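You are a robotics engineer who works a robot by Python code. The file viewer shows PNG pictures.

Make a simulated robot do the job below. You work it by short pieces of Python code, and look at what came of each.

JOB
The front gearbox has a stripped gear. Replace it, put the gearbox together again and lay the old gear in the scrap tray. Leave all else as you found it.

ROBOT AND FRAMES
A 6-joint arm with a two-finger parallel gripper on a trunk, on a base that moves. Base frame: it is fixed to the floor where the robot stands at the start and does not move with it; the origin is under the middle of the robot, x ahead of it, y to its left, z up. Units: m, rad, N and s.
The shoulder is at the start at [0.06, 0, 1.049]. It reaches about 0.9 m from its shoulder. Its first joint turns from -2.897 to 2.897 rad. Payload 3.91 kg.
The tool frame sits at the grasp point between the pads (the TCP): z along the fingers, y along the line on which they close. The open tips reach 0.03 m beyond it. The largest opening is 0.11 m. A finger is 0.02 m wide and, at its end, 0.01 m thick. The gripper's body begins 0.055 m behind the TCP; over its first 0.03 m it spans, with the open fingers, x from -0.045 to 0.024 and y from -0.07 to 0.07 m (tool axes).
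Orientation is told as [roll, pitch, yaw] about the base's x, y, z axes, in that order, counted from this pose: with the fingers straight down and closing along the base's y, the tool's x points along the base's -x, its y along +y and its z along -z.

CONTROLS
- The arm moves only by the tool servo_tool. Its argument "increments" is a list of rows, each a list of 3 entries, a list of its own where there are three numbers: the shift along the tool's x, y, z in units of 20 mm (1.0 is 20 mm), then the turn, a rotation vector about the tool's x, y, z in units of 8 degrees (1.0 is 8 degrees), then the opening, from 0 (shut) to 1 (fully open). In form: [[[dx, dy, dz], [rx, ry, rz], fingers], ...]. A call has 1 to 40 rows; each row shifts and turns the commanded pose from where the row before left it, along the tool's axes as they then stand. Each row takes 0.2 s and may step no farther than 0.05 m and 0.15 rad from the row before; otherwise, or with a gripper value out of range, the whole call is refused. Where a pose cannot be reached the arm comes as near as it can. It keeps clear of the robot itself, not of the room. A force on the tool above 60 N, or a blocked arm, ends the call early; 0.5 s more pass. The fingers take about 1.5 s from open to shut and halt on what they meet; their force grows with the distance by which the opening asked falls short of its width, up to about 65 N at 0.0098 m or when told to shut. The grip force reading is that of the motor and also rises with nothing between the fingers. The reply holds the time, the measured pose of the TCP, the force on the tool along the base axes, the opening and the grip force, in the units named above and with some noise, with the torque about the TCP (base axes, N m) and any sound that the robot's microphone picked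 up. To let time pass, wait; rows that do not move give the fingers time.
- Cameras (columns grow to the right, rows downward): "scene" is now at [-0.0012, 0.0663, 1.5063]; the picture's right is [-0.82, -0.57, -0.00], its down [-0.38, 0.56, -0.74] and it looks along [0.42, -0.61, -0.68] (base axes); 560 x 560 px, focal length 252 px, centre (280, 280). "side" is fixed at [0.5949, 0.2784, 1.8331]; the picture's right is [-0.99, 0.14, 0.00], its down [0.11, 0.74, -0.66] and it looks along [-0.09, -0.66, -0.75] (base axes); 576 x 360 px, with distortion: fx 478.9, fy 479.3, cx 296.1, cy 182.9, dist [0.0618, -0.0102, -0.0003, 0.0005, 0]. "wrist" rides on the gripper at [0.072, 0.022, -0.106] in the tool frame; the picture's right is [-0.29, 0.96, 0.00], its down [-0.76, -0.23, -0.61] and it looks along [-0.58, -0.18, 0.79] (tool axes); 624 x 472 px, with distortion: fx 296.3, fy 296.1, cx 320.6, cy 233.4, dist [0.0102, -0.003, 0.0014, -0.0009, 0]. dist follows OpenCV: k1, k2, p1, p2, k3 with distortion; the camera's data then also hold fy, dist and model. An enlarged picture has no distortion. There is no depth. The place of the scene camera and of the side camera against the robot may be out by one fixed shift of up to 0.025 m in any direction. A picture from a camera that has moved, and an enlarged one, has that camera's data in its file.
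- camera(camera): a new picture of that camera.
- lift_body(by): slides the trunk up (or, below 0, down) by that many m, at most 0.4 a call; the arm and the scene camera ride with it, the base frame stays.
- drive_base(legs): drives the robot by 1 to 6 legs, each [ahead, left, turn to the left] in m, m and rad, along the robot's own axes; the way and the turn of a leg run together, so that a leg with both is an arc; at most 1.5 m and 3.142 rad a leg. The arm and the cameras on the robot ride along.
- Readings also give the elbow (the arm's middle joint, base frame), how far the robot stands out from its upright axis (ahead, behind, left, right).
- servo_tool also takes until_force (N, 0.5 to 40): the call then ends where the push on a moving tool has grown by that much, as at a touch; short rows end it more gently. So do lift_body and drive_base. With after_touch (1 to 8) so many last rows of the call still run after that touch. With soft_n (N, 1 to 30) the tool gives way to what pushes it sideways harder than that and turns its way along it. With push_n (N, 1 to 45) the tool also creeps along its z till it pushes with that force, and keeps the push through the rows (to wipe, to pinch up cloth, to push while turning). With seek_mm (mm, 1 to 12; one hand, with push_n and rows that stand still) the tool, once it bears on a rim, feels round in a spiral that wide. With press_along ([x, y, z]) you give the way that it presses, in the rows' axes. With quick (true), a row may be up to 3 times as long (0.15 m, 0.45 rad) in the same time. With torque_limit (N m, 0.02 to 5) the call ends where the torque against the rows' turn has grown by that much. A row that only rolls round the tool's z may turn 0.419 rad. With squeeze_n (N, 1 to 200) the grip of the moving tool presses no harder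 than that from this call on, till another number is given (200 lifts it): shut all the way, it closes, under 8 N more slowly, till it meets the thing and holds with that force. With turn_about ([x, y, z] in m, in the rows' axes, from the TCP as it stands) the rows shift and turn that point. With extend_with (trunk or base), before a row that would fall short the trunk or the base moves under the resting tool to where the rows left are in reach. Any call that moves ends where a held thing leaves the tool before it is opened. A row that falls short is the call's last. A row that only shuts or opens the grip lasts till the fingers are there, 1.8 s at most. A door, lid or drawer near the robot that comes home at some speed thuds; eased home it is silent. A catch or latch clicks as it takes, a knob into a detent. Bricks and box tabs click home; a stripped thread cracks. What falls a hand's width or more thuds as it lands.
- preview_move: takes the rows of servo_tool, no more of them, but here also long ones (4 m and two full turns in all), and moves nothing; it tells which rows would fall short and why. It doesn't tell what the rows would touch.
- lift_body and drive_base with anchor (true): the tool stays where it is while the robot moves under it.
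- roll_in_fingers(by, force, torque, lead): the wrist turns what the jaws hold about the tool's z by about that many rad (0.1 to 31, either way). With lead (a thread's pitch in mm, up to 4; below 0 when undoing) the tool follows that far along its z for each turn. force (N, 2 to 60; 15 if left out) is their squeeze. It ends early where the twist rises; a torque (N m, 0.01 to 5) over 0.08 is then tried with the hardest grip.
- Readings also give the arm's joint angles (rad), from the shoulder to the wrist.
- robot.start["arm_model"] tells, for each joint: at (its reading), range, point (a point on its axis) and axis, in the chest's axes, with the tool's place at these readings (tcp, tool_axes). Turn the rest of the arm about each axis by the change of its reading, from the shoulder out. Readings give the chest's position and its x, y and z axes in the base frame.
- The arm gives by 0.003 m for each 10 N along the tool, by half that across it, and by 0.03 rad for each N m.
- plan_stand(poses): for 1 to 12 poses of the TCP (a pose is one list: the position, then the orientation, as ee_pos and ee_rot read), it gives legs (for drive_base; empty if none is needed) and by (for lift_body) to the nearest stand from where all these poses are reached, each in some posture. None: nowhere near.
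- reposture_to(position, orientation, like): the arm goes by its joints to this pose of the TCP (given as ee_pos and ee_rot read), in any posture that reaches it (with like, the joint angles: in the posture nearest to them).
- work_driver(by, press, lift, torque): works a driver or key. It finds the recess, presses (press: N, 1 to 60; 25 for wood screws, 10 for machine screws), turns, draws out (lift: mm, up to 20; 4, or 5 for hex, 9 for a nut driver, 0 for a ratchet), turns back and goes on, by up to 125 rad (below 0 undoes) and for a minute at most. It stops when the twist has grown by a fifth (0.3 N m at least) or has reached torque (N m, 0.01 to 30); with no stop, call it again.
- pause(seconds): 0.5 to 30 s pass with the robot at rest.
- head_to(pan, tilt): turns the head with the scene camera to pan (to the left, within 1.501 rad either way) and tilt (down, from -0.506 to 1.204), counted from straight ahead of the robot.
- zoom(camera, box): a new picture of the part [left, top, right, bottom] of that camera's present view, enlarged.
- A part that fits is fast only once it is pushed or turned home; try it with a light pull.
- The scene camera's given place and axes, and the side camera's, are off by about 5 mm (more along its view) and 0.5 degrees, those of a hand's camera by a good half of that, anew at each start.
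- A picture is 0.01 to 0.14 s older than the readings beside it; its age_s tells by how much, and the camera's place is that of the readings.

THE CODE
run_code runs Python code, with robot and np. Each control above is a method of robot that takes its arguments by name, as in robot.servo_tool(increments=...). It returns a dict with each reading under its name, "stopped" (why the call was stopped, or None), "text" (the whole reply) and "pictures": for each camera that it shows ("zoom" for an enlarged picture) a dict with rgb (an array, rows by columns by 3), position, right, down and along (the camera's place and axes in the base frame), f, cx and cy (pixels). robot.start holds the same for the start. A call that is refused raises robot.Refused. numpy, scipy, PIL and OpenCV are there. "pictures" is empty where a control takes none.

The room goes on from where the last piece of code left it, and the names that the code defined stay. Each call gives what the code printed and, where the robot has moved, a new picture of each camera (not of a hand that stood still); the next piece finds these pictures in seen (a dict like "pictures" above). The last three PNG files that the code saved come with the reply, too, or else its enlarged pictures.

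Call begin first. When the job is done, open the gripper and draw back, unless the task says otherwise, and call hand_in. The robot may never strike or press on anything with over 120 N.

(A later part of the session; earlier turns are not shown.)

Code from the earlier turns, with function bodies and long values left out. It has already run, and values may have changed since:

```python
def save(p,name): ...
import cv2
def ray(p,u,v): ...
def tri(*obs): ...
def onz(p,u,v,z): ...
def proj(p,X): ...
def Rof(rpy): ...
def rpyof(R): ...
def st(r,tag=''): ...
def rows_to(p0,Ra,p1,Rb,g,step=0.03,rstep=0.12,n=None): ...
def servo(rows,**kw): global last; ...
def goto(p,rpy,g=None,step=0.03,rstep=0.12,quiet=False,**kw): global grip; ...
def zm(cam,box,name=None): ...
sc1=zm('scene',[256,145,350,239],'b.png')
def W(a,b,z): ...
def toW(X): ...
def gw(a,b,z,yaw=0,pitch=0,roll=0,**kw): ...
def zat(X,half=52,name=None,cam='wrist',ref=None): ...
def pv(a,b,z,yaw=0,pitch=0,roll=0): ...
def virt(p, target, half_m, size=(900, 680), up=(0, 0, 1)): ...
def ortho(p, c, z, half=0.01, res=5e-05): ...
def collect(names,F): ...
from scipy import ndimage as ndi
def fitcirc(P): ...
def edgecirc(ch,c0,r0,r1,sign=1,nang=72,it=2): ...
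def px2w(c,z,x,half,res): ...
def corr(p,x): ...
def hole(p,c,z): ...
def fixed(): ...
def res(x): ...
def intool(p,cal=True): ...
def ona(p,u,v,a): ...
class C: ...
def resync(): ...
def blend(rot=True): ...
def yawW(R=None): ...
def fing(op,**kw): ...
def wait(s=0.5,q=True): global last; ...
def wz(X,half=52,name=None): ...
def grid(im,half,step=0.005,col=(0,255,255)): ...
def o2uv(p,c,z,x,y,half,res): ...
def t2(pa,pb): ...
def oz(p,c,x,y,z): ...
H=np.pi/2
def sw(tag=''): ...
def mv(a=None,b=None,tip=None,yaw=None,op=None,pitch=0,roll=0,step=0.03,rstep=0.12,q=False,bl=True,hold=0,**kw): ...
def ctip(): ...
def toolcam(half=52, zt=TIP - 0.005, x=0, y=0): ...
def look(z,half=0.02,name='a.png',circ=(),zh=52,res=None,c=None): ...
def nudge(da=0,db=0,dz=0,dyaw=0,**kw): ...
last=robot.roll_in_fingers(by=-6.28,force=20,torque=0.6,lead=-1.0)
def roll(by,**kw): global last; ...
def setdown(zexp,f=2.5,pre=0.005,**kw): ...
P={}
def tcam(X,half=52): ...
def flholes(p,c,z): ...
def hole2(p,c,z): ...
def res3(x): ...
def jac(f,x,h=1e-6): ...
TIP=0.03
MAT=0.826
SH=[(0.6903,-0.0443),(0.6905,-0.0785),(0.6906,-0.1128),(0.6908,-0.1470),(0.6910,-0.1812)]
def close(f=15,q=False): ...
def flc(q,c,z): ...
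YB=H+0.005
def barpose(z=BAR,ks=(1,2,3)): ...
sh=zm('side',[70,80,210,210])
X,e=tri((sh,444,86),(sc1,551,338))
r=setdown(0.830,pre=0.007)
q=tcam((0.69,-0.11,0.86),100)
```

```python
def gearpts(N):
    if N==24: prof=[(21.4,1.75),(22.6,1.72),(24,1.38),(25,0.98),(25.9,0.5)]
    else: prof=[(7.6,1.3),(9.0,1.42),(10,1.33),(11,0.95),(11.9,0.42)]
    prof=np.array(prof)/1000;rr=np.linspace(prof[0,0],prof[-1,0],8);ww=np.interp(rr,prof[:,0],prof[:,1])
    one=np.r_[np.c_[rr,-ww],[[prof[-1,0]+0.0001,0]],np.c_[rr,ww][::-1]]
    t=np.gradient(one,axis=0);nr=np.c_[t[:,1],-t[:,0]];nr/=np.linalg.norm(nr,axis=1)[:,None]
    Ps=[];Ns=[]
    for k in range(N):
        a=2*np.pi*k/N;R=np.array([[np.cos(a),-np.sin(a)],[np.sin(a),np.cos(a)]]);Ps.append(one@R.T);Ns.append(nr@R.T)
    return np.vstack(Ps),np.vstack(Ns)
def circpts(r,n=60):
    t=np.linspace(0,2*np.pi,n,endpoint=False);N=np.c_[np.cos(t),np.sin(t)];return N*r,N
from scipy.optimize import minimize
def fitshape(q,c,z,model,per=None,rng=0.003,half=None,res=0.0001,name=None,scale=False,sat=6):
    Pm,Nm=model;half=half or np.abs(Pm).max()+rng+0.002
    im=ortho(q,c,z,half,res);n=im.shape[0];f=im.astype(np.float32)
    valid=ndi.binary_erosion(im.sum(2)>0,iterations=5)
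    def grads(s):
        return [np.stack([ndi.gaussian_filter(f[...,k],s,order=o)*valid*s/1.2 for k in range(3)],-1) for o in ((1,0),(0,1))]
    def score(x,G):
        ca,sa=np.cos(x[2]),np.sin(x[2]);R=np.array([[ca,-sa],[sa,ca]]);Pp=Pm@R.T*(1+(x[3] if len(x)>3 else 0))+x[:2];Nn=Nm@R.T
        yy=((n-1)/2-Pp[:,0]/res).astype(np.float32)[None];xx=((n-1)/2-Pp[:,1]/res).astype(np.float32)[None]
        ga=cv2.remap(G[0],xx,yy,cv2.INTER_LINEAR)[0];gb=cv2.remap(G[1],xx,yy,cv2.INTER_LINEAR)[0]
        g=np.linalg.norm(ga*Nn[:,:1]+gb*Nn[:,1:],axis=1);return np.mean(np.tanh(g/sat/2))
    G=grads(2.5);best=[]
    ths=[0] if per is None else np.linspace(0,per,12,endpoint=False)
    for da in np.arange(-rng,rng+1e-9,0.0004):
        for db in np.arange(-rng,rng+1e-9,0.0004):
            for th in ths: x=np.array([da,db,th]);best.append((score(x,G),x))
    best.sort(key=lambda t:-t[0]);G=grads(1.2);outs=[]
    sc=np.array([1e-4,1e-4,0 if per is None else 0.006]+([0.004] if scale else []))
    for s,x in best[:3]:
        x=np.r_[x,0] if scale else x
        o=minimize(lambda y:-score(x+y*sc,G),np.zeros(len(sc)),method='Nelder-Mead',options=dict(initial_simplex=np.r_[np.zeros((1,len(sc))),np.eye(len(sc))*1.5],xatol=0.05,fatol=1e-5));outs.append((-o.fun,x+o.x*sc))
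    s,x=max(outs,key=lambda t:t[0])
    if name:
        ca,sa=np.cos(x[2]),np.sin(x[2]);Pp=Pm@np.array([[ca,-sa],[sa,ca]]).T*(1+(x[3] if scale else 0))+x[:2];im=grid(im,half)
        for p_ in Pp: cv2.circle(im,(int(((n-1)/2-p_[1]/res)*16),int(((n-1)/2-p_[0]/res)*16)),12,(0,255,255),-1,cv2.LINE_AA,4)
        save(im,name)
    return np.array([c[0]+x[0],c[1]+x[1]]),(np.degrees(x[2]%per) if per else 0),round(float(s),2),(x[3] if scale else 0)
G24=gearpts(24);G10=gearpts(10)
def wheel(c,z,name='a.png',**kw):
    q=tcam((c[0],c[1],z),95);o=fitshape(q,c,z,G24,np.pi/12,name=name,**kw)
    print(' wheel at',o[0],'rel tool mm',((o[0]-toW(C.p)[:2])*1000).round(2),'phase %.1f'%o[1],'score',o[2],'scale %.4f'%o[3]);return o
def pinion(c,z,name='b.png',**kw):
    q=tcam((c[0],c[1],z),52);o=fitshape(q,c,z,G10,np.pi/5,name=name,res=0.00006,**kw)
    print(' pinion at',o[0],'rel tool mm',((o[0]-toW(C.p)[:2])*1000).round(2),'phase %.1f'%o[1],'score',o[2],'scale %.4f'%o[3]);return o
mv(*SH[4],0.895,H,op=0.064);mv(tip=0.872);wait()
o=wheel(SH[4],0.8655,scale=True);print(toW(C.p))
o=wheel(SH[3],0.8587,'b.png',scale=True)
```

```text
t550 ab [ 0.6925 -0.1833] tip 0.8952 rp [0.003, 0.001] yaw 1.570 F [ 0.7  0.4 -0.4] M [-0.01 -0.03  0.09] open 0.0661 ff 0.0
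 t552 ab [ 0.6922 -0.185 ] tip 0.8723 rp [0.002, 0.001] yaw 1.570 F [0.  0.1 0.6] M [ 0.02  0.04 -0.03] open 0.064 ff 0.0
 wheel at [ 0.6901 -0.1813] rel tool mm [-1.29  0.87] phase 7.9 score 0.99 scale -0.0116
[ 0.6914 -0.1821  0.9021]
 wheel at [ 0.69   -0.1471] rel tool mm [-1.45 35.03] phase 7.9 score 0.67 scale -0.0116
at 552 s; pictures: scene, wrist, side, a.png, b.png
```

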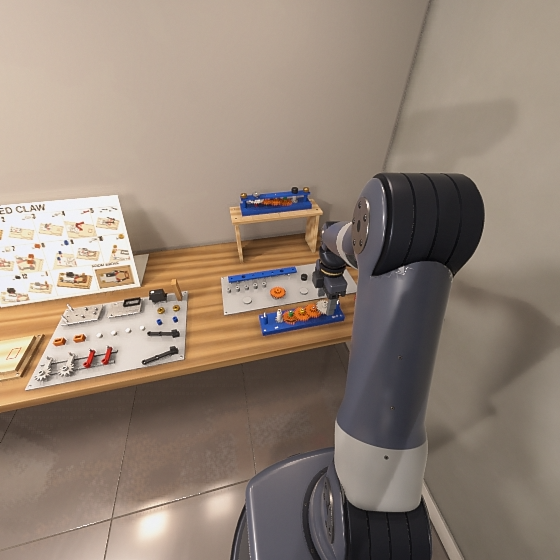

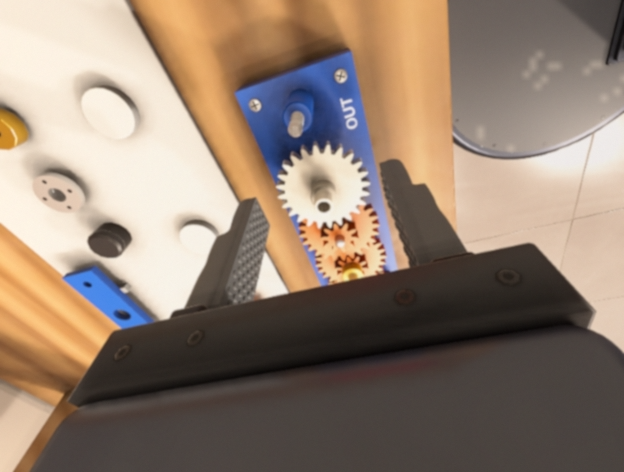

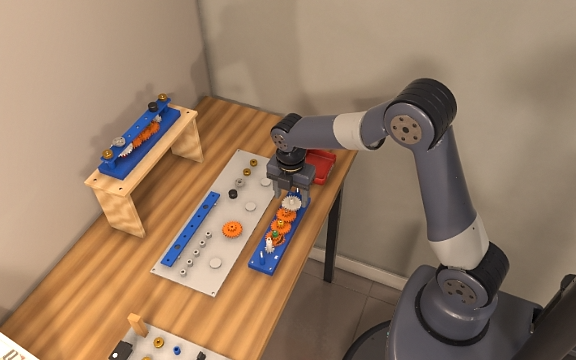

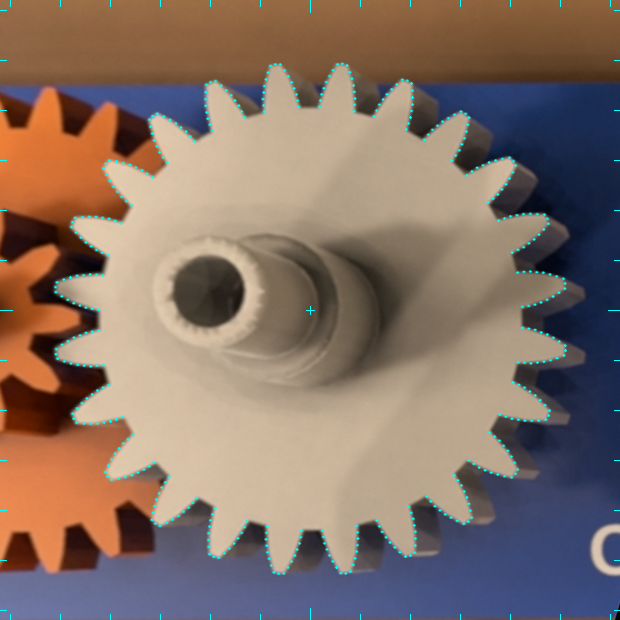

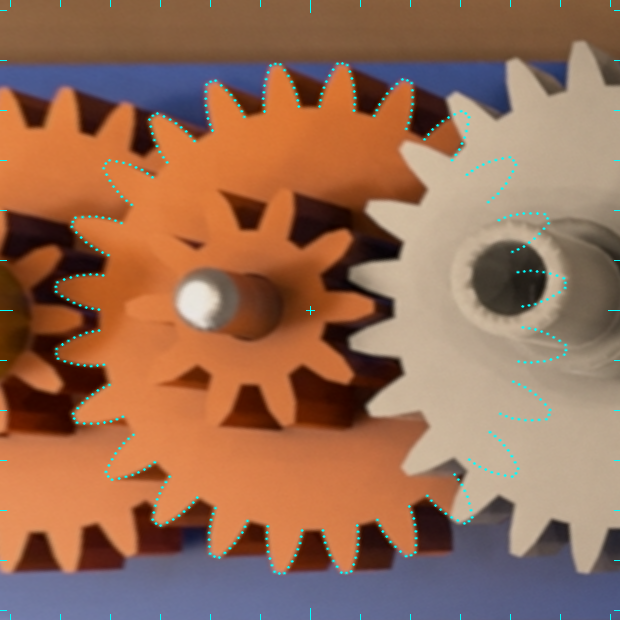

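```python
G24=(G24[0]*0.9884,G24[1])
_mv=mv
def mv(*a,**kw):
    kw.setdefault('bl',False);return _mv(*a,**kw)
def settle(s=0.5):
    wait(s);blend(True)
def center(e,**kw):
    d=np.array(e[:2])-toW(C.p)[:2];return nudge(d[0],d[1],**kw)
def lock(found,true,g=1.0):
    d=(np.array(true)[:2]-np.array(found)[:2])*g;C.p=C.p+W(d[0],d[1],0);C.n=6
lock((0.6901,-0.1813),SH[4])
mv(*SH[4],0.8585,step=0.003,until_force=4);wait()
o=wheel(SH[4],0.8655,scale=True)
close(15)
o=wheel(SH[4],0.8655,scale=True)
```

```text
t553 ab [ 0.6896 -0.1816] tip 0.8585 rp [0.002, 0.001] yaw 1.570 F [ 0.3 -1.1 -0.3] M [ 0.   -0.02 -0.01] open 0.064 ff 0.1
 wheel at [ 0.693  -0.1817] rel tool mm [ 2.01 -0.54] phase 7.9 score 0.98 scale 0.0062
wait t556 ab [ 0.6897 -0.1816] tip 0.8577 rp [-0.004, 0.002] yaw 1.568 F [1.7 1.4 0.7] M [ 0.02 -0.07  0.  ] open 0.0507 ff 9.7 mean force: [2.86, -0.1, 0.6]
 wheel at [ 0.6911 -0.1823] rel tool mm [ 0.07 -1.08] phase 8.3 score 0.94 scale 0.0067
at 556 s; pictures: scene, wrist, side, a.png
```

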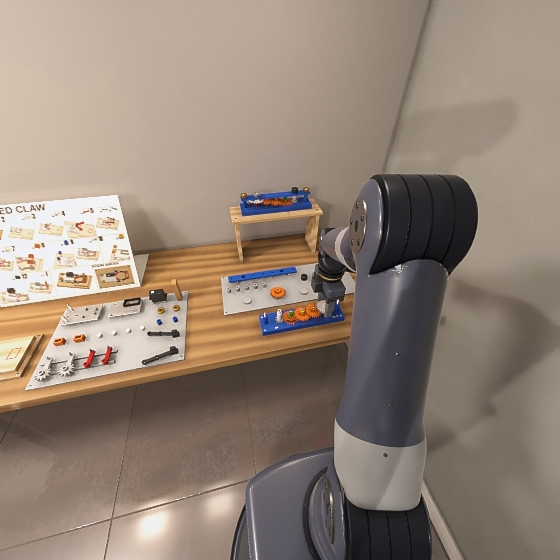

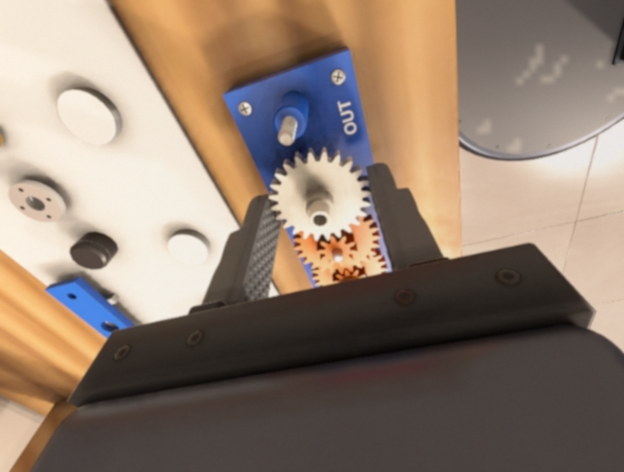

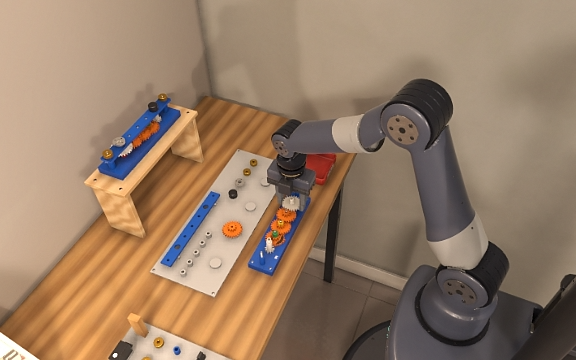

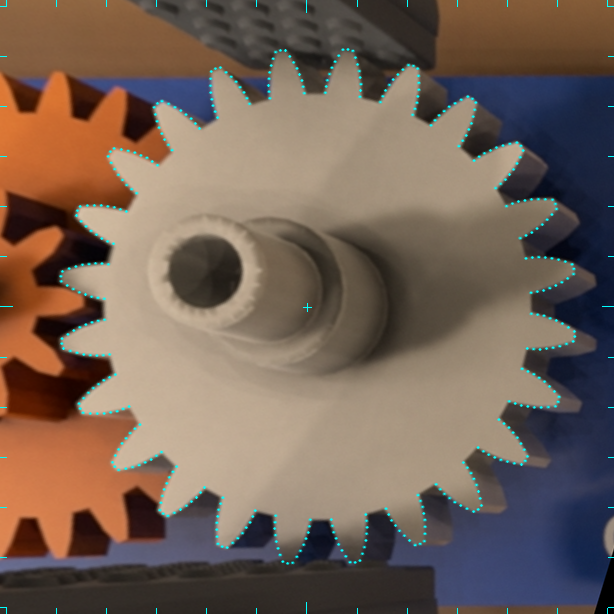

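```python
def relax(n=3,thr=1.0,k=0.00035):
    for i in range(n):
        r=wait(0.6);F=toW(r.get('mean force',r['wrist_force']))
        if np.linalg.norm(F[:2])<thr: break
        d=np.clip(F[:2]*k,-0.001,0.001);nudge(d[0],d[1],q=True)
    print(' relax F',F.round(1));return F
relax()
r=mv(tip=0.879,step=0.002,until_force=5);assert not r['stopped']
mv(tip=0.905);wait()
o=wheel(toW(C.p),ctip()+0.007,scale=True)
mv(0.80,-0.246,0.905);mv(tip=0.85);settle()
s2=zat(W(0.80,-0.24,0.84),50,'b.png',cam='side')
```

```text
relax F [ 1.6 -1.1 -0. ]
 t563 ab [ 0.6915 -0.1822] tip 0.8774 rp [0.0, 0.002] yaw 1.569 F [ 0.1 -0.7  0.3] M [-0.02 -0.   -0.05] open 0.0507 ff 9.0
 t563 ab [ 0.693  -0.1809] tip 0.9036 rp [0.0, 0.002] yaw 1.569 F [0.5 0.5 0.1] M [-0.   -0.04 -0.01] open 0.0507 ff 9.7
 wheel at [ 0.6935 -0.1828] rel tool mm [ 0.02 -1.08] phase 8.3 score 0.89 scale 0.0062
 t565 ab [ 0.7982 -0.245 ] tip 0.9030 rp [0.002, 0.002] yaw 1.569 F [ 0.2  0.2 -0.2] M [-0.03  0.01  0.01] open 0.0507 ff 10.2
 t566 ab [ 0.7983 -0.2443] tip 0.8500 rp [0.002, 0.002] yaw 1.569 F [-0.5  0.9  0.1] M [ 0.04 -0.    0.  ] open 0.0507 ff 9.6
at 567 s; pictures: scene, wrist, side, a.png, b.png
```

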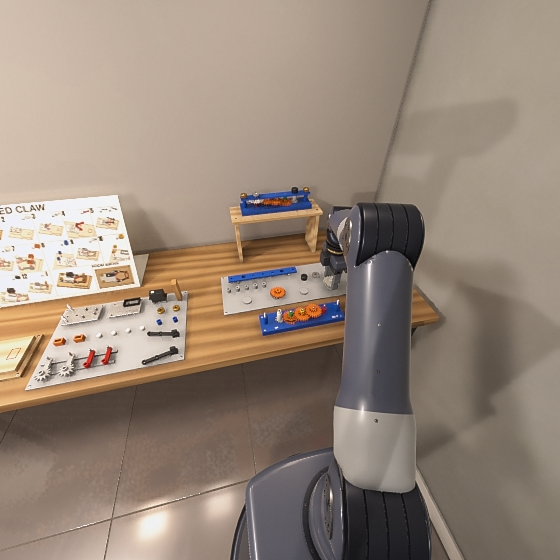

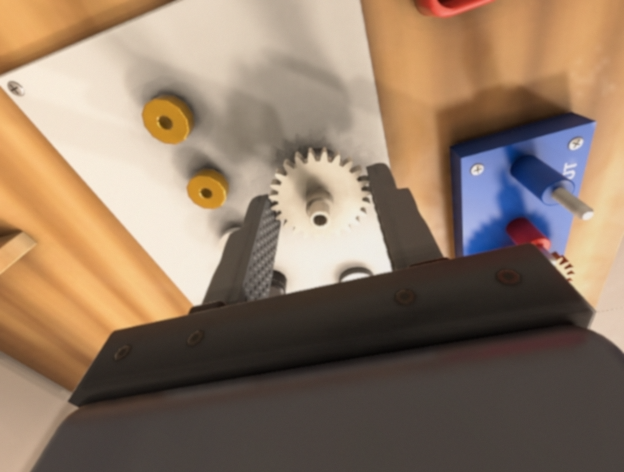

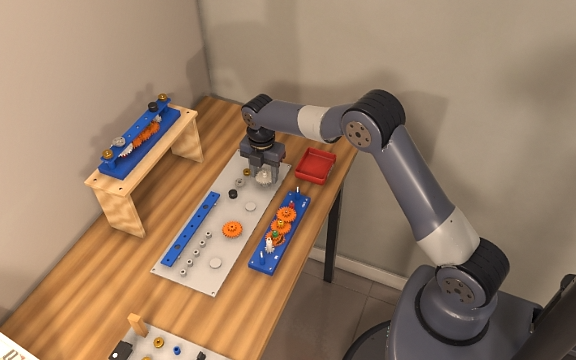

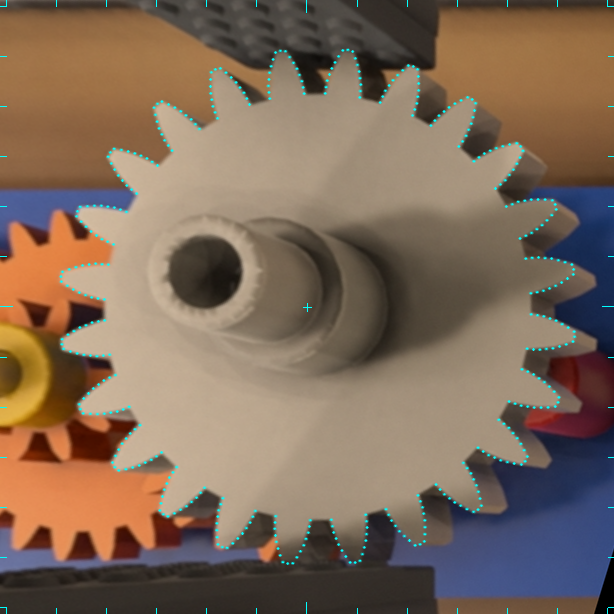

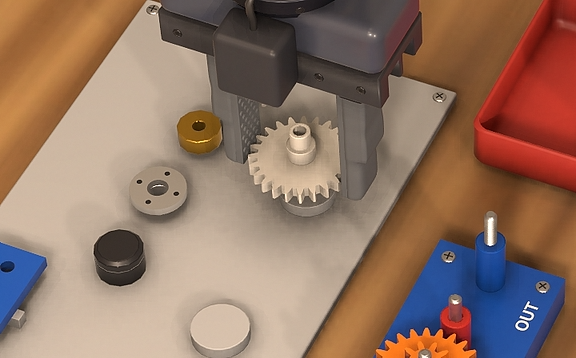

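```python
r=setdown(0.830);assert r['stopped']
fing(0.061);P['white']=toW(C.p)[:2];P['whitetip']=ctip()
mv(tip=0.86,step=0.01);mv(tip=0.90);settle()
mv(*SH[3],0.90,H,op=0.064);settle();mv(tip=0.866);settle()
o=wheel(SH[3],0.8587,scale=True);lock(o[0],SH[3],0.6)
mv(*SH[3],0.8522,step=0.003,until_force=4);wait()
o=wheel(SH[3],0.8587,scale=True)
```

```text
t570 ab [ 0.7982 -0.2452] tip 0.8320 rp [0.002, 0.002] yaw 1.569 F [ 0.3 -0.4  0.4] M [ 0.01 -0.    0.01] open 0.0507 ff 9.6 stopped in row 7: touch
fing t570 ab [ 0.7981 -0.245 ] tip 0.8322 rp [0.002, 0.002] yaw 1.569 F [ 0.8 -0.3 -0.2] M [ 0.02 -0.01  0.  ] open 0.0604 ff 0.1 mean force: [-0.21, -0.06, -0.11]
 t572 ab [ 0.7981 -0.2449] tip 0.8600 rp [0.002, 0.002] yaw 1.569 F [ 0.5 -0.4  0.7] M [0.04 0.   0.02] open 0.0604 ff 0.0
 t572 ab [ 0.7974 -0.2458] tip 0.8997 rp [0.002, 0.002] yaw 1.569 F [-0.5  1.  -0.3] M [-0.   -0.01  0.01] open 0.0604 ff 0.1
 t574 ab [ 0.6906 -0.1469] tip 0.8991 rp [-0.002, -0.003] yaw 1.571 F [ 0.1 -0.6  1.2] M [-0.02  0.02 -0.01] open 0.0637 ff 0.0
 t576 ab [ 0.69   -0.1483] tip 0.8660 rp [-0.002, -0.005] yaw 1.571 F [ 0.2 -0.8  0.5] M [ 0.    0.   -0.01] open 0.0637 ff 0.0
 wheel at [ 0.6896 -0.1479] rel tool mm [-1.01 -0.5 ] phase 7.7 score 0.89 scale -0.0031
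 t578 ab [ 0.6913 -0.147 ] tip 0.8534 rp [-0.002, -0.005] yaw 1.571 F [ 0.7 -0.3  0.8] M [-0.01  0.   -0.01] open 0.0637 ff 0.0
 wheel at [ 0.6903 -0.1483] rel tool mm [-0.51 -1.34] phase 7.7 score 0.91 scale -0.0074
at 578 s; pictures: scene, wrist, side, a.png
```

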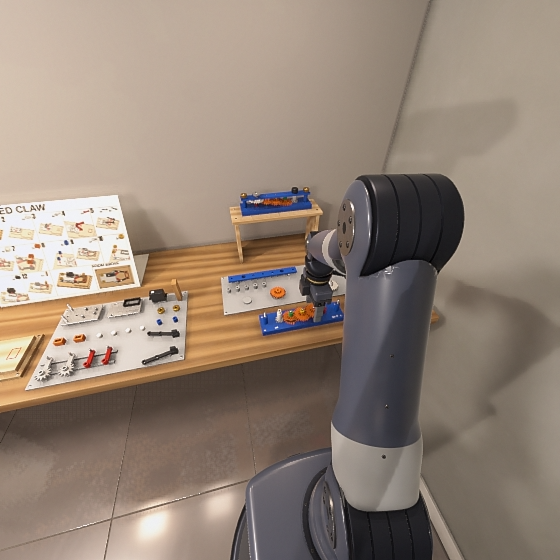

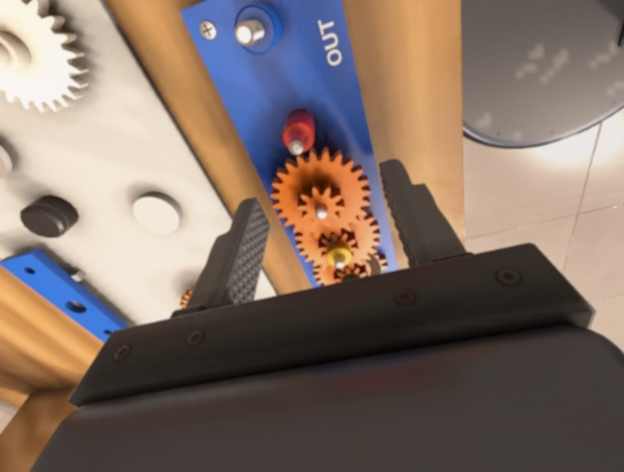

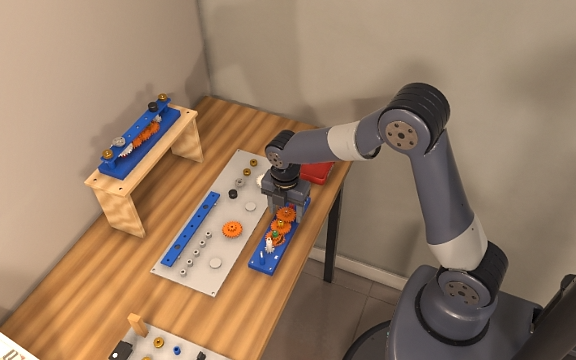

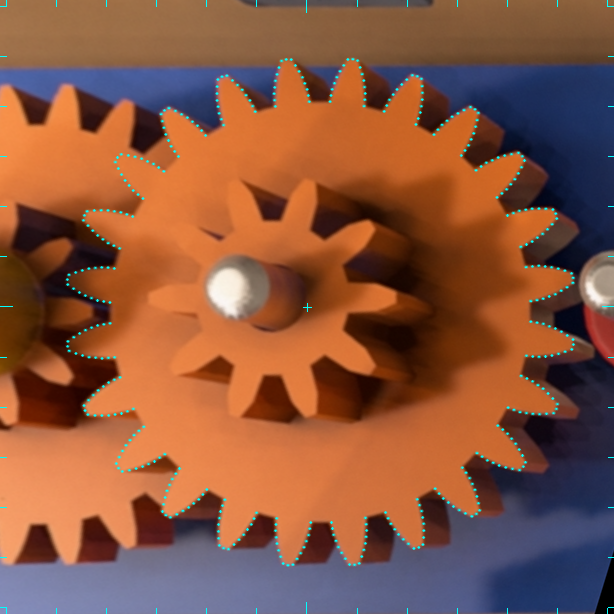

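```python
def wheel(c,z,name='a.png',quiet=False,**kw):
    q=tcam((c[0],c[1],z),95);o=fitshape(q,c,z,G24,np.pi/12,name=name,scale=True,**kw)
    cam=toW(q['position']);X=cam+(np.r_[o[0],z]-cam)/(1+o[3])
    if not quiet: print(' wheel at',X,'rel tool mm',((X-toW(C.p)+[0,0,TIP])*1000).round(2),'phase %.1f'%o[1],'score',o[2])
    return X,o[1],o[2]
nudge(-0.0004,-0.0006,-0.0005)
close(15);relax()
o=wheel(SH[3],0.8587)
r=mv(tip=0.878,step=0.002,until_force=5);assert not r['stopped']
mv(tip=0.90);wait()
o=wheel(toW(C.p),ctip()+0.007)
mv(0.80,-0.152,0.90);mv(tip=0.85);settle()
r=setdown(0.8315);assert r['stopped']
fing(0.061);P['g3']=toW(C.p)[:2];P['g3tip']=ctip()
mv(tip=0.86,step=0.01);mv(tip=0.895);settle()
mv(*SH[2],0.895,H,op=0.026);settle();mv(tip=0.876);settle()
q=look(0.8665,circ=[0.007],name='b.png')
```

```text
t579 ab [ 0.6905 -0.1481] tip 0.8513 rp [-0.002, -0.005] yaw 1.571 F [ 0.8 -0.7  0.6] M [0.01 0.02 0.01] open 0.0637 ff 0.1
wait t581 ab [ 0.6904 -0.1482] tip 0.8516 rp [-0.002, -0.005] yaw 1.571 F [2.9 2.  0. ] M [ 0.05 -0.04 -0.02] open 0.0505 ff 12.2 mean force: [2.71, -0.39, -0.14]
 relax F [-0.  -0.4 -0.3]
 wheel at [ 0.6911 -0.1478  0.8582] rel tool mm [-0.16 -0.54  6.47] phase 8.7 score 0.89
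 t586 ab [ 0.6908 -0.1476] tip 0.8787 rp [0.001, -0.002] yaw 1.569 F [-0.4 -0.5  0.7] M [ 0.01 -0.02 -0.03] open 0.0505 ff 11.4
 t587 ab [ 0.69   -0.1473] tip 0.9013 rp [0.001, -0.002] yaw 1.569 F [ 0.4  0.1 -0.4] M [-0.02 -0.    0.  ] open 0.0505 ff 12.2
 wheel at [ 0.6911 -0.1477  0.9064] rel tool mm [-0.15 -0.5   6.41] phase 8.7 score 0.81
 t589 ab [ 0.8011 -0.1535] tip 0.9006 rp [0.004, -0.002] yaw 1.569 F [-0.1  0.3 -1. ] M [ 0.    0.   -0.02] open 0.0505 ff 11.6
 t590 ab [ 0.8001 -0.1536] tip 0.8514 rp [0.002, -0.002] yaw 1.569 F [-0.1 -0.4  0.1] M [0.01 0.05 0.01] open 0.0505 ff 11.5
 t593 ab [ 0.8    -0.1527] tip 0.8334 rp [0.002, -0.002] yaw 1.569 F [0.  0.4 0. ] M [-0.02  0.01  0.03] open 0.0505 ff 11.3 stopped in row 5: touch
fing t594 ab [ 0.7999 -0.1523] tip 0.8337 rp [0.002, -0.002] yaw 1.569 F [-0.3  0.7  0.3] M [ 0.01 -0.01 -0.01] open 0.0616 ff 0.1 mean force: [-0.21, 0.17, -0.19]
 t595 ab [ 0.8001 -0.1518] tip 0.8594 rp [-0.003, 0.0] yaw 1.568 F [-0.5  0.1  0. ] M [-0.01  0.02  0.01] open 0.0616 ff 0.0
 t596 ab [ 0.8001 -0.1511] tip 0.8958 rp [-0.003, 0.0] yaw 1.568 F [0.9 0.6 0.3] M [-0.02 -0.   -0.01] open 0.0616 ff 0.0
 t597 ab [ 0.6905 -0.1135] tip 0.8938 rp [-0.007, 0.002] yaw 1.574 F [-0.4 -1.1  0.8] M [-0.   -0.04  0.01] open 0.0437 ff 0.1
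 t599 ab [ 0.6898 -0.1121] tip 0.8759 rp [-0.002, 0.003] yaw 1.575 F [0.7 0.6 0. ] M [-0.02 -0.   -0.01] open 0.0259 ff 0.1
at 599 s; pictures: scene, wrist, side, a.png, b.png
```

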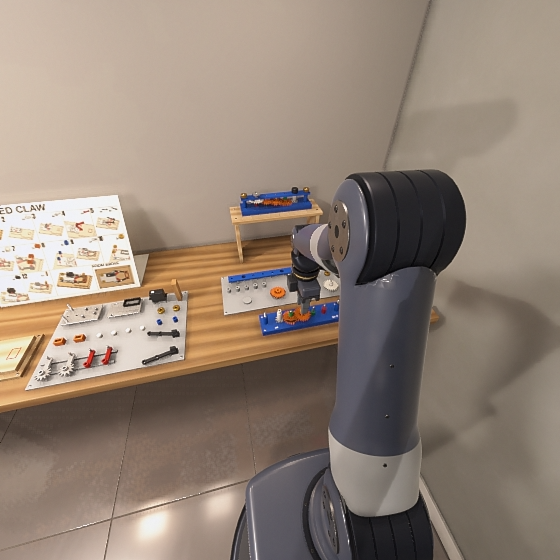

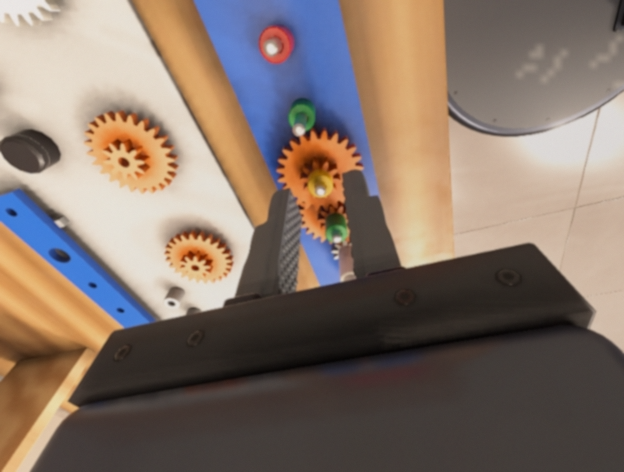

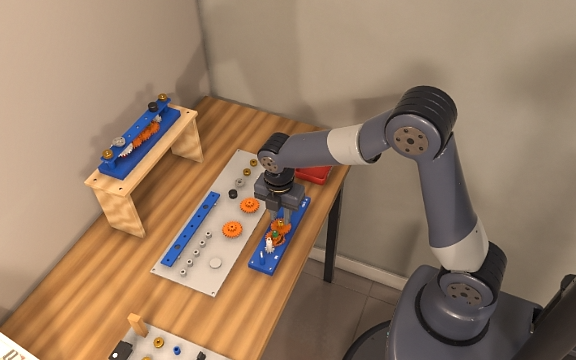

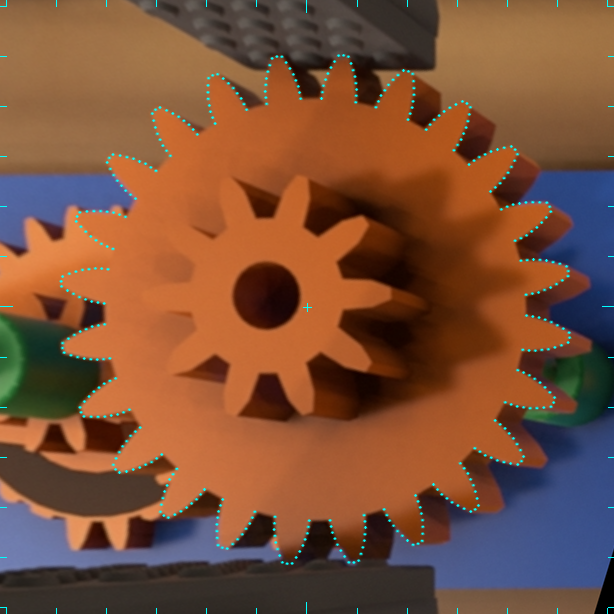

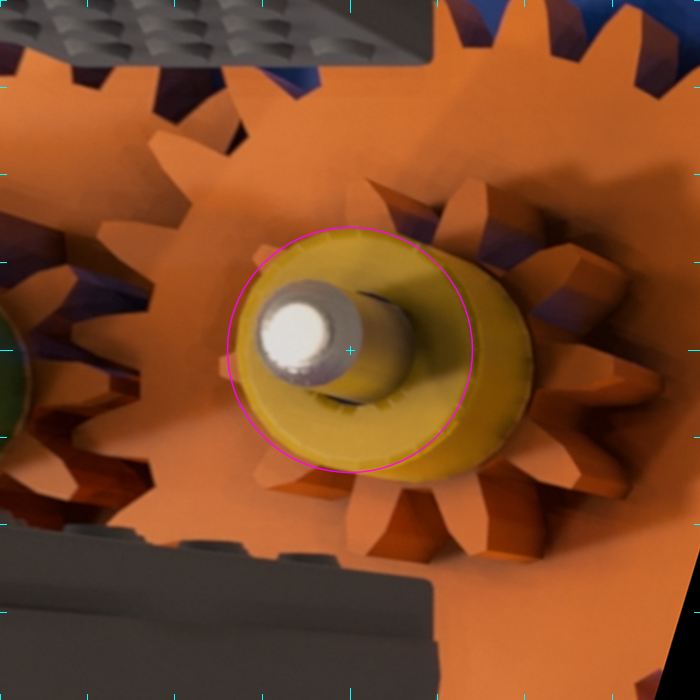

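```python
nudge(0,-0.0003,0.8612-ctip(),step=0.003,until_force=4);wait(0.5,False)
o=wheel(SH[2],0.8515)
q=look(0.8665,circ=[0.007],name='b.png')
```

```text
t601 ab [ 0.6887 -0.1119] tip 0.8611 rp [-0.002, 0.003] yaw 1.575 F [ 0.5 -0.5 -0.3] M [ 0.01  0.01 -0.05] open 0.0259 ff 0.1
wait t601 ab [ 0.6889 -0.1118] tip 0.8614 rp [-0.002, 0.003] yaw 1.575 F [-0.2 -0.4 -0.8] M [-0.02 -0.   -0.03] open 0.0259 ff 0.0 mean force: [0.25, -0.21, 0.11]
 wheel at [ 0.6914 -0.1134  0.8525] rel tool mm [ 0.97 -0.32 -8.66] phase 7.6 score 0.55
at 601 s; pictures: scene, wrist, side, a.png, b.png
```

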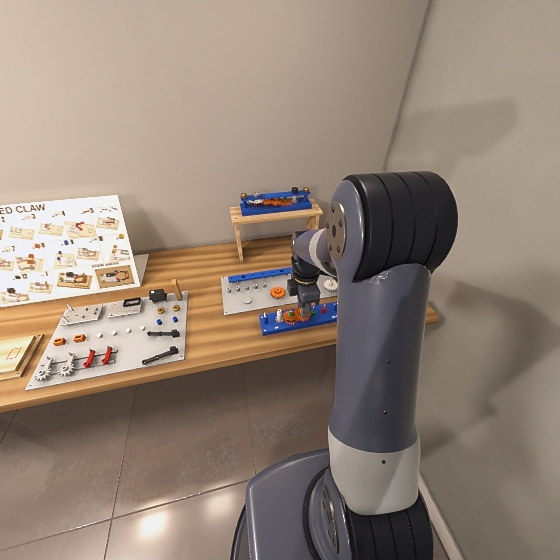

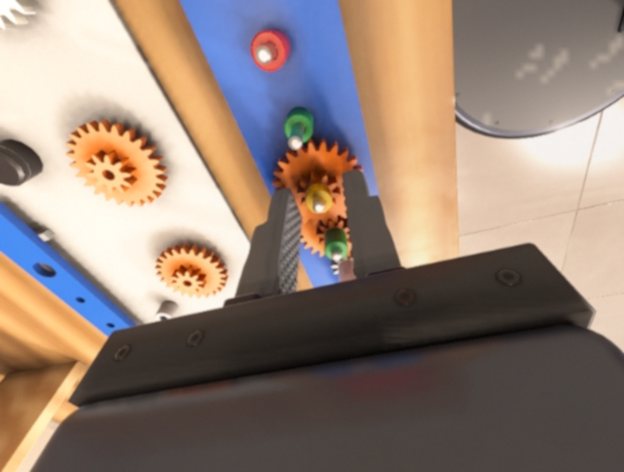

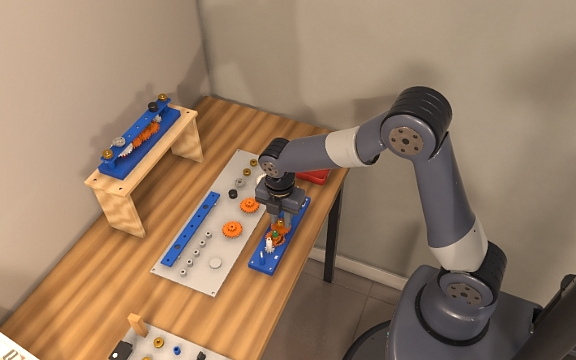

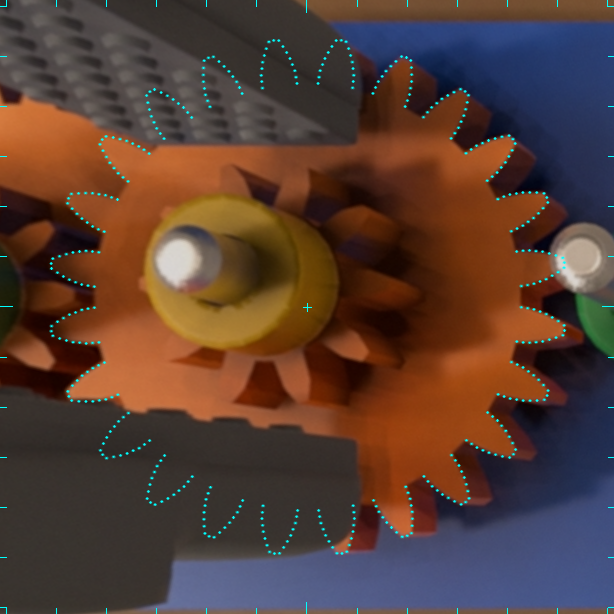

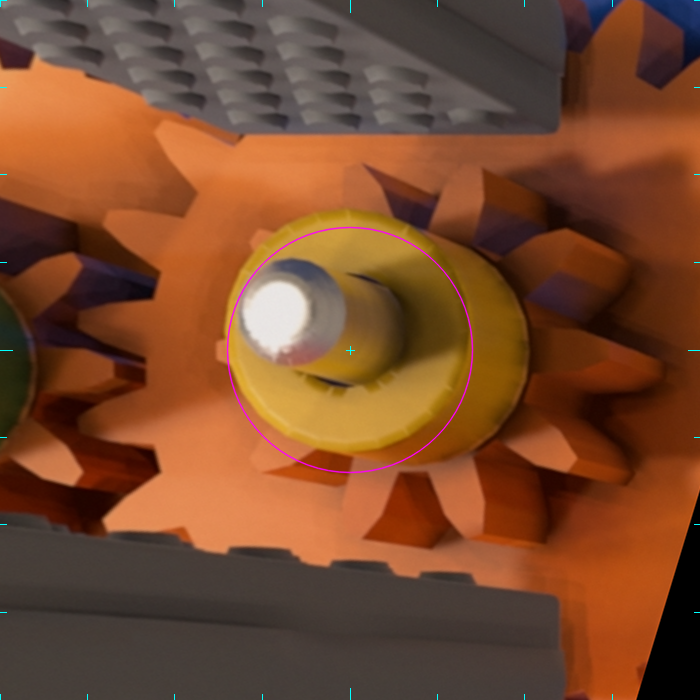

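```python
nudge(0.001,0,0.0002)
close(12);assert last['opening']<0.016
relax()
r=mv(tip=0.877,step=0.002,until_force=5);assert not r['stopped']
mv(tip=0.90);wait()
q=look(ctip()+0.0053,circ=[0.007,0.0032],name='a.png')
mv(0.79,0.088,0.90);mv(tip=0.85);settle()
r=setdown(MAT+0.002);assert r['stopped']
fing(0.026);P['yellow']=toW(C.p)[:2];P['yellowtip']=ctip()
mv(tip=0.85,step=0.01);wait()
q=look(MAT+0.007,circ=[0.007,0.0032],name='b.png')
mv(tip=0.90);settle()
mv(*SH[2],0.90,H,op=0.064);settle();mv(tip=0.862);settle()
o=wheel(SH[2],0.8515,name=None);lock(o[0],SH[2],0.6)
mv(*SH[2],0.8455,step=0.003,until_force=4);wait()
o=wheel(SH[2],0.8515,name='c.png')
```

```text
t602 ab [ 0.692  -0.1132] tip 0.8615 rp [-0.002, 0.003] yaw 1.575 F [-0.3 -0.2 -0.6] M [-0.02 -0.    0.  ] open 0.0259 ff 0.0
wait t604 ab [ 0.6921 -0.1133] tip 0.8611 rp [0.0, 0.0] yaw 1.577 F [-0.2  0.3  1.2] M [ 0.01  0.02 -0.01] open 0.0132 ff 16.9 mean force: [-0.02, 0.17, 0.04]
 relax F [-0.2 -0.1  0.6]
 t607 ab [ 0.6919 -0.114 ] tip 0.8781 rp [0.0, 0.0] yaw 1.577 F [ 0.1 -0.  -0.6] M [-0.    0.02 -0.01] open 0.0132 ff 16.9
 t608 ab [ 0.6897 -0.1154] tip 0.9007 rp [-0.002, 0.0] yaw 1.577 F [0.1 0.4 0.7] M [ 0.   -0.02  0.04] open 0.0132 ff 16.9
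 t611 ab [0.7884 0.0873] tip 0.9017 rp [0.0, 0.0] yaw 1.577 F [-0.  -0.1 -0.5] M [0.03 0.01 0.03] open 0.0132 ff 17.0
 t612 ab [0.7905 0.0854] tip 0.8508 rp [0.0, 0.0] yaw 1.577 F [0.1 0.4 0.4] M [-0.01  0.   -0.01] open 0.0132 ff 16.7
 t615 ab [0.7892 0.0876] tip 0.8287 rp [0.0, 0.0] yaw 1.577 F [-0.3  0.1  0.3] M [-0.02 -0.    0.  ] open 0.0132 ff 16.9 stopped in row 9: touch
fing t616 ab [0.7889 0.0876] tip 0.8287 rp [0.0, 0.002] yaw 1.577 F [-0.3 -0.2  0.7] M [0.01 0.01 0.  ] open 0.0264 ff 0.1 mean force: [0.04, -0.18, -0.03]
 t617 ab [0.7897 0.0871] tip 0.8510 rp [0.0, 0.0] yaw 1.577 F [ 0.4 -0.7 -0.3] M [ 0.01  0.03 -0.03] open 0.0264 ff 0.0
 t619 ab [0.7883 0.0887] tip 0.9001 rp [0.0, 0.002] yaw 1.577 F [ 0.1  0.6 -0.2] M [-0.03  0.03 -0.01] open 0.0264 ff 0.1
 t622 ab [ 0.693  -0.1137] tip 0.8978 rp [0.001, 0.0] yaw 1.567 F [-0.3  0.4  0.1] M [-0.04  0.   -0.01] open 0.064 ff 0.0
 t624 ab [ 0.6912 -0.112 ] tip 0.8629 rp [0.002, -0.001] yaw 1.565 F [-0.6  0.1 -0.1] M [-0.01  0.03  0.01] open 0.064 ff 0.1
 wheel at [ 0.6903 -0.114   0.852 ] rel tool mm [ -1.1   -1.13 -10.22] phase 7.9 score 0.93
 t626 ab [ 0.6904 -0.1137] tip 0.8446 rp [0.002, 0.001] yaw 1.569 F [-0.8  0.1  0.9] M [ 0.02 -0.01  0.04] open 0.064 ff 0.1
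 wheel at [ 0.6913 -0.1132  0.851 ] rel tool mm [ 0.66 -0.41  5.55] phase 7.9 score 0.93
at 626 s; pictures: scene, wrist, side, a.png, b.png, c.png
```

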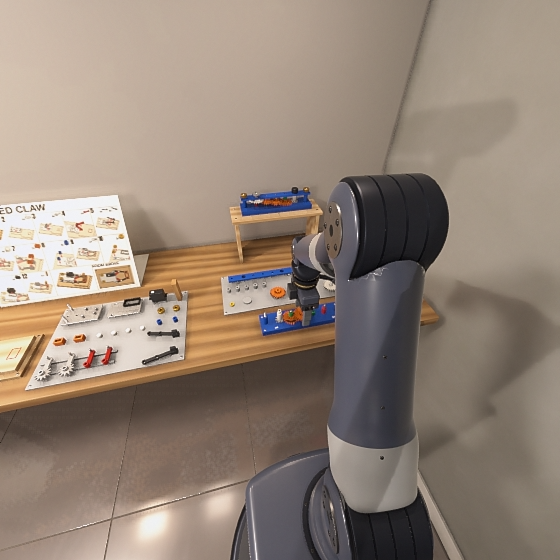

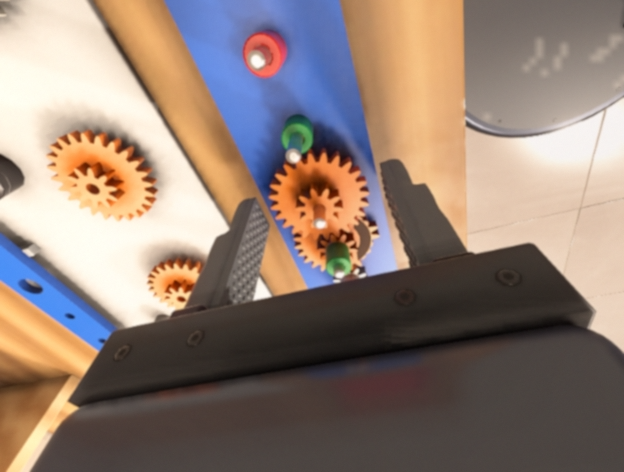

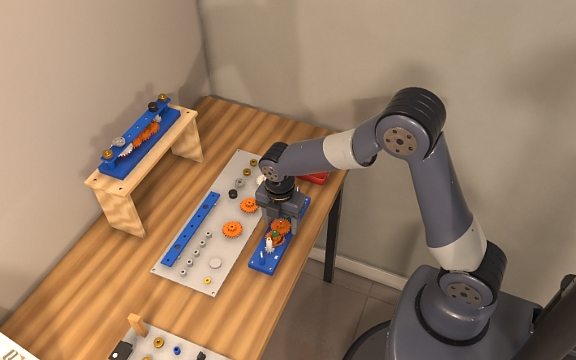

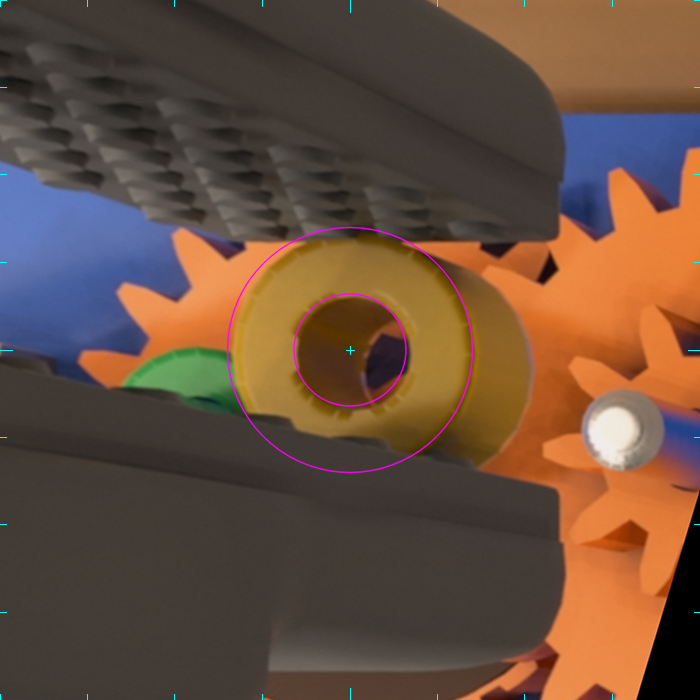

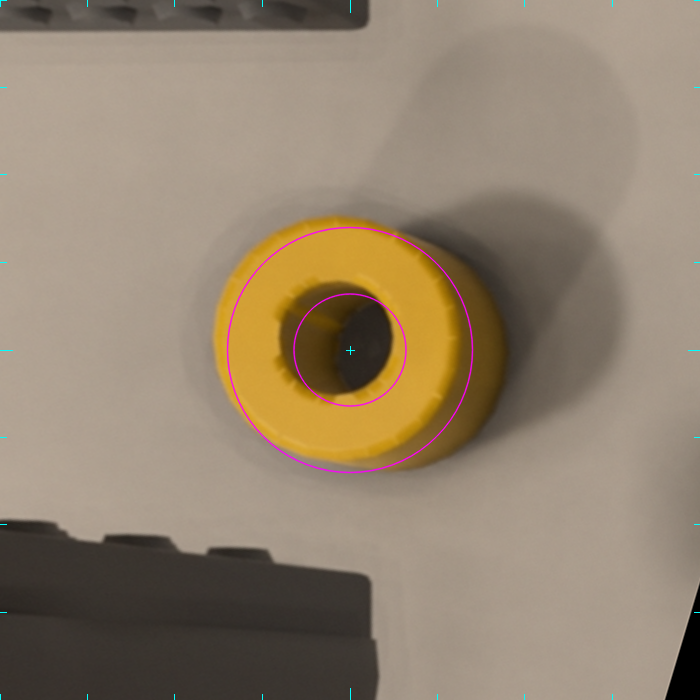

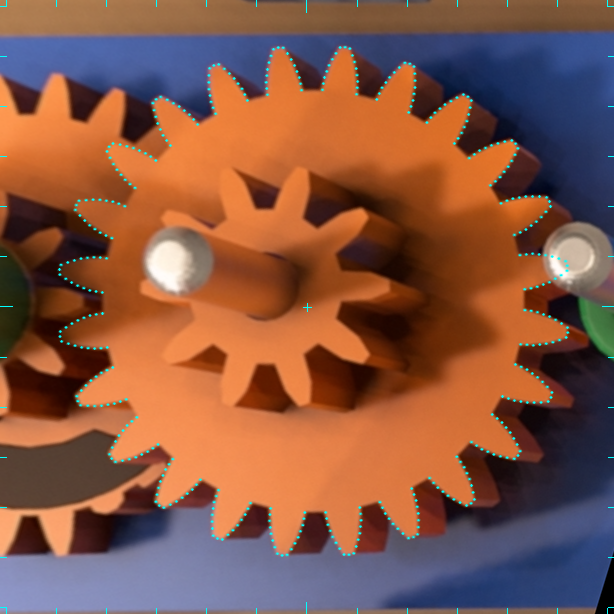

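```python
nudge(0.0004,-0.0002)
close(15);relax()
o=wheel(SH[2],0.8515,name=None)
r=mv(tip=0.878,step=0.002,until_force=5);assert not r['stopped']
mv(tip=0.90);wait()
o=wheel(toW(C.p),ctip()+0.006)
mv(0.798,0.037,0.90);mv(tip=0.85);settle()
r=setdown(0.8335);assert r['stopped']
fing(0.061);P['g2']=toW(C.p)[:2];P['g2tip']=ctip()
mv(tip=0.86,step=0.01);mv(tip=0.895);settle()
mv(*SH[1],0.895,H,op=0.026);settle();mv(tip=0.876);settle()
mv(tip=0.857,step=0.003,until_force=4);wait()
q=look(0.867,circ=[0.007],name='b.png')
```

```text
t627 ab [ 0.6905 -0.1138] tip 0.8450 rp [0.002, 0.001] yaw 1.569 F [ 0.5  0.4 -0.2] M [-0.01 -0.02 -0.02] open 0.064 ff 0.0
wait t629 ab [ 0.6894 -0.1127] tip 0.8465 rp [0.002, 0.001] yaw 1.565 F [ 1.2 -1.3  0.2] M [-0.06 -0.04 -0.05] open 0.0503 ff 9.8 mean force: [0.7, -1.41, -0.18]
 relax F [ 0.  -0.3  1.8]
 wheel at [ 0.6911 -0.1132  0.8505] rel tool mm [-0.18 -0.58  5.04] phase 7.9 score 0.89
 t636 ab [ 0.6904 -0.1143] tip 0.8766 rp [0.003, 0.0] yaw 1.566 F [ 0.4  0.3 -0.1] M [-0.   -0.01 -0.01] open 0.0503 ff 9.9
 t636 ab [ 0.6896 -0.1139] tip 0.9000 rp [0.003, 0.0] yaw 1.566 F [0.2 0.9 0.1] M [-0.01  0.02  0.  ] open 0.0503 ff 10.3
 wheel at [ 0.6911 -0.1131  0.9049] rel tool mm [-0.16 -0.48  4.87] phase 7.9 score 0.85
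 t639 ab [0.7973 0.0366] tip 0.8996 rp [0.005, 0.002] yaw 1.566 F [ 0.   0.4 -0.4] M [ 0.    0.   -0.01] open 0.0503 ff 10.1
 t640 ab [0.7947 0.0373] tip 0.8484 rp [0.003, 0.0] yaw 1.566 F [-0.4  0.5  0.2] M [ 0.01  0.01 -0.01] open 0.0503 ff 10.2
 t644 ab [0.7959 0.0352] tip 0.8349 rp [0.003, 0.0] yaw 1.566 F [-0.7  0.6  0. ] M [0.   0.01 0.02] open 0.0503 ff 9.8 stopped in row 8: touch
fing t645 ab [0.7964 0.0349] tip 0.8351 rp [-0.003, 0.005] yaw 1.566 F [0.2 0.5 0.4] M [-0.02 -0.01 -0.01] open 0.0605 ff 0.1 mean force: [0.17, 0.07, 0.05]
 t646 ab [0.797  0.0361] tip 0.8609 rp [-0.003, 0.005] yaw 1.566 F [-0.3  0.2 -0.6] M [ 0.01 -0.   -0.01] open 0.0605 ff 0.0
 t647 ab [0.7955 0.0364] tip 0.8930 rp [-0.003, 0.005] yaw 1.566 F [-0.1  0.6 -0.3] M [0.02 0.   0.01] open 0.0605 ff 0.0
 t650 ab [ 0.6915 -0.0804] tip 0.8948 rp [-0.01, -0.007] yaw 1.573 F [-1.  -1.  -0.7] M [0.01 0.01 0.04] open 0.0367 ff 0.1
 t651 ab [ 0.691  -0.0797] tip 0.8758 rp [-0.006, 0.002] yaw 1.574 F [ 0.5 -0.1 -0.9] M [0.01 0.03 0.01] open 0.0278 ff 0.1
 t653 ab [ 0.6909 -0.0782] tip 0.8582 rp [-0.005, 0.002] yaw 1.575 F [-0.3 -0.3 -0.9] M [ 0.   -0.02  0.  ] open 0.0257 ff 0.0
at 654 s; pictures: scene, wrist, side, a.png, b.png
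```

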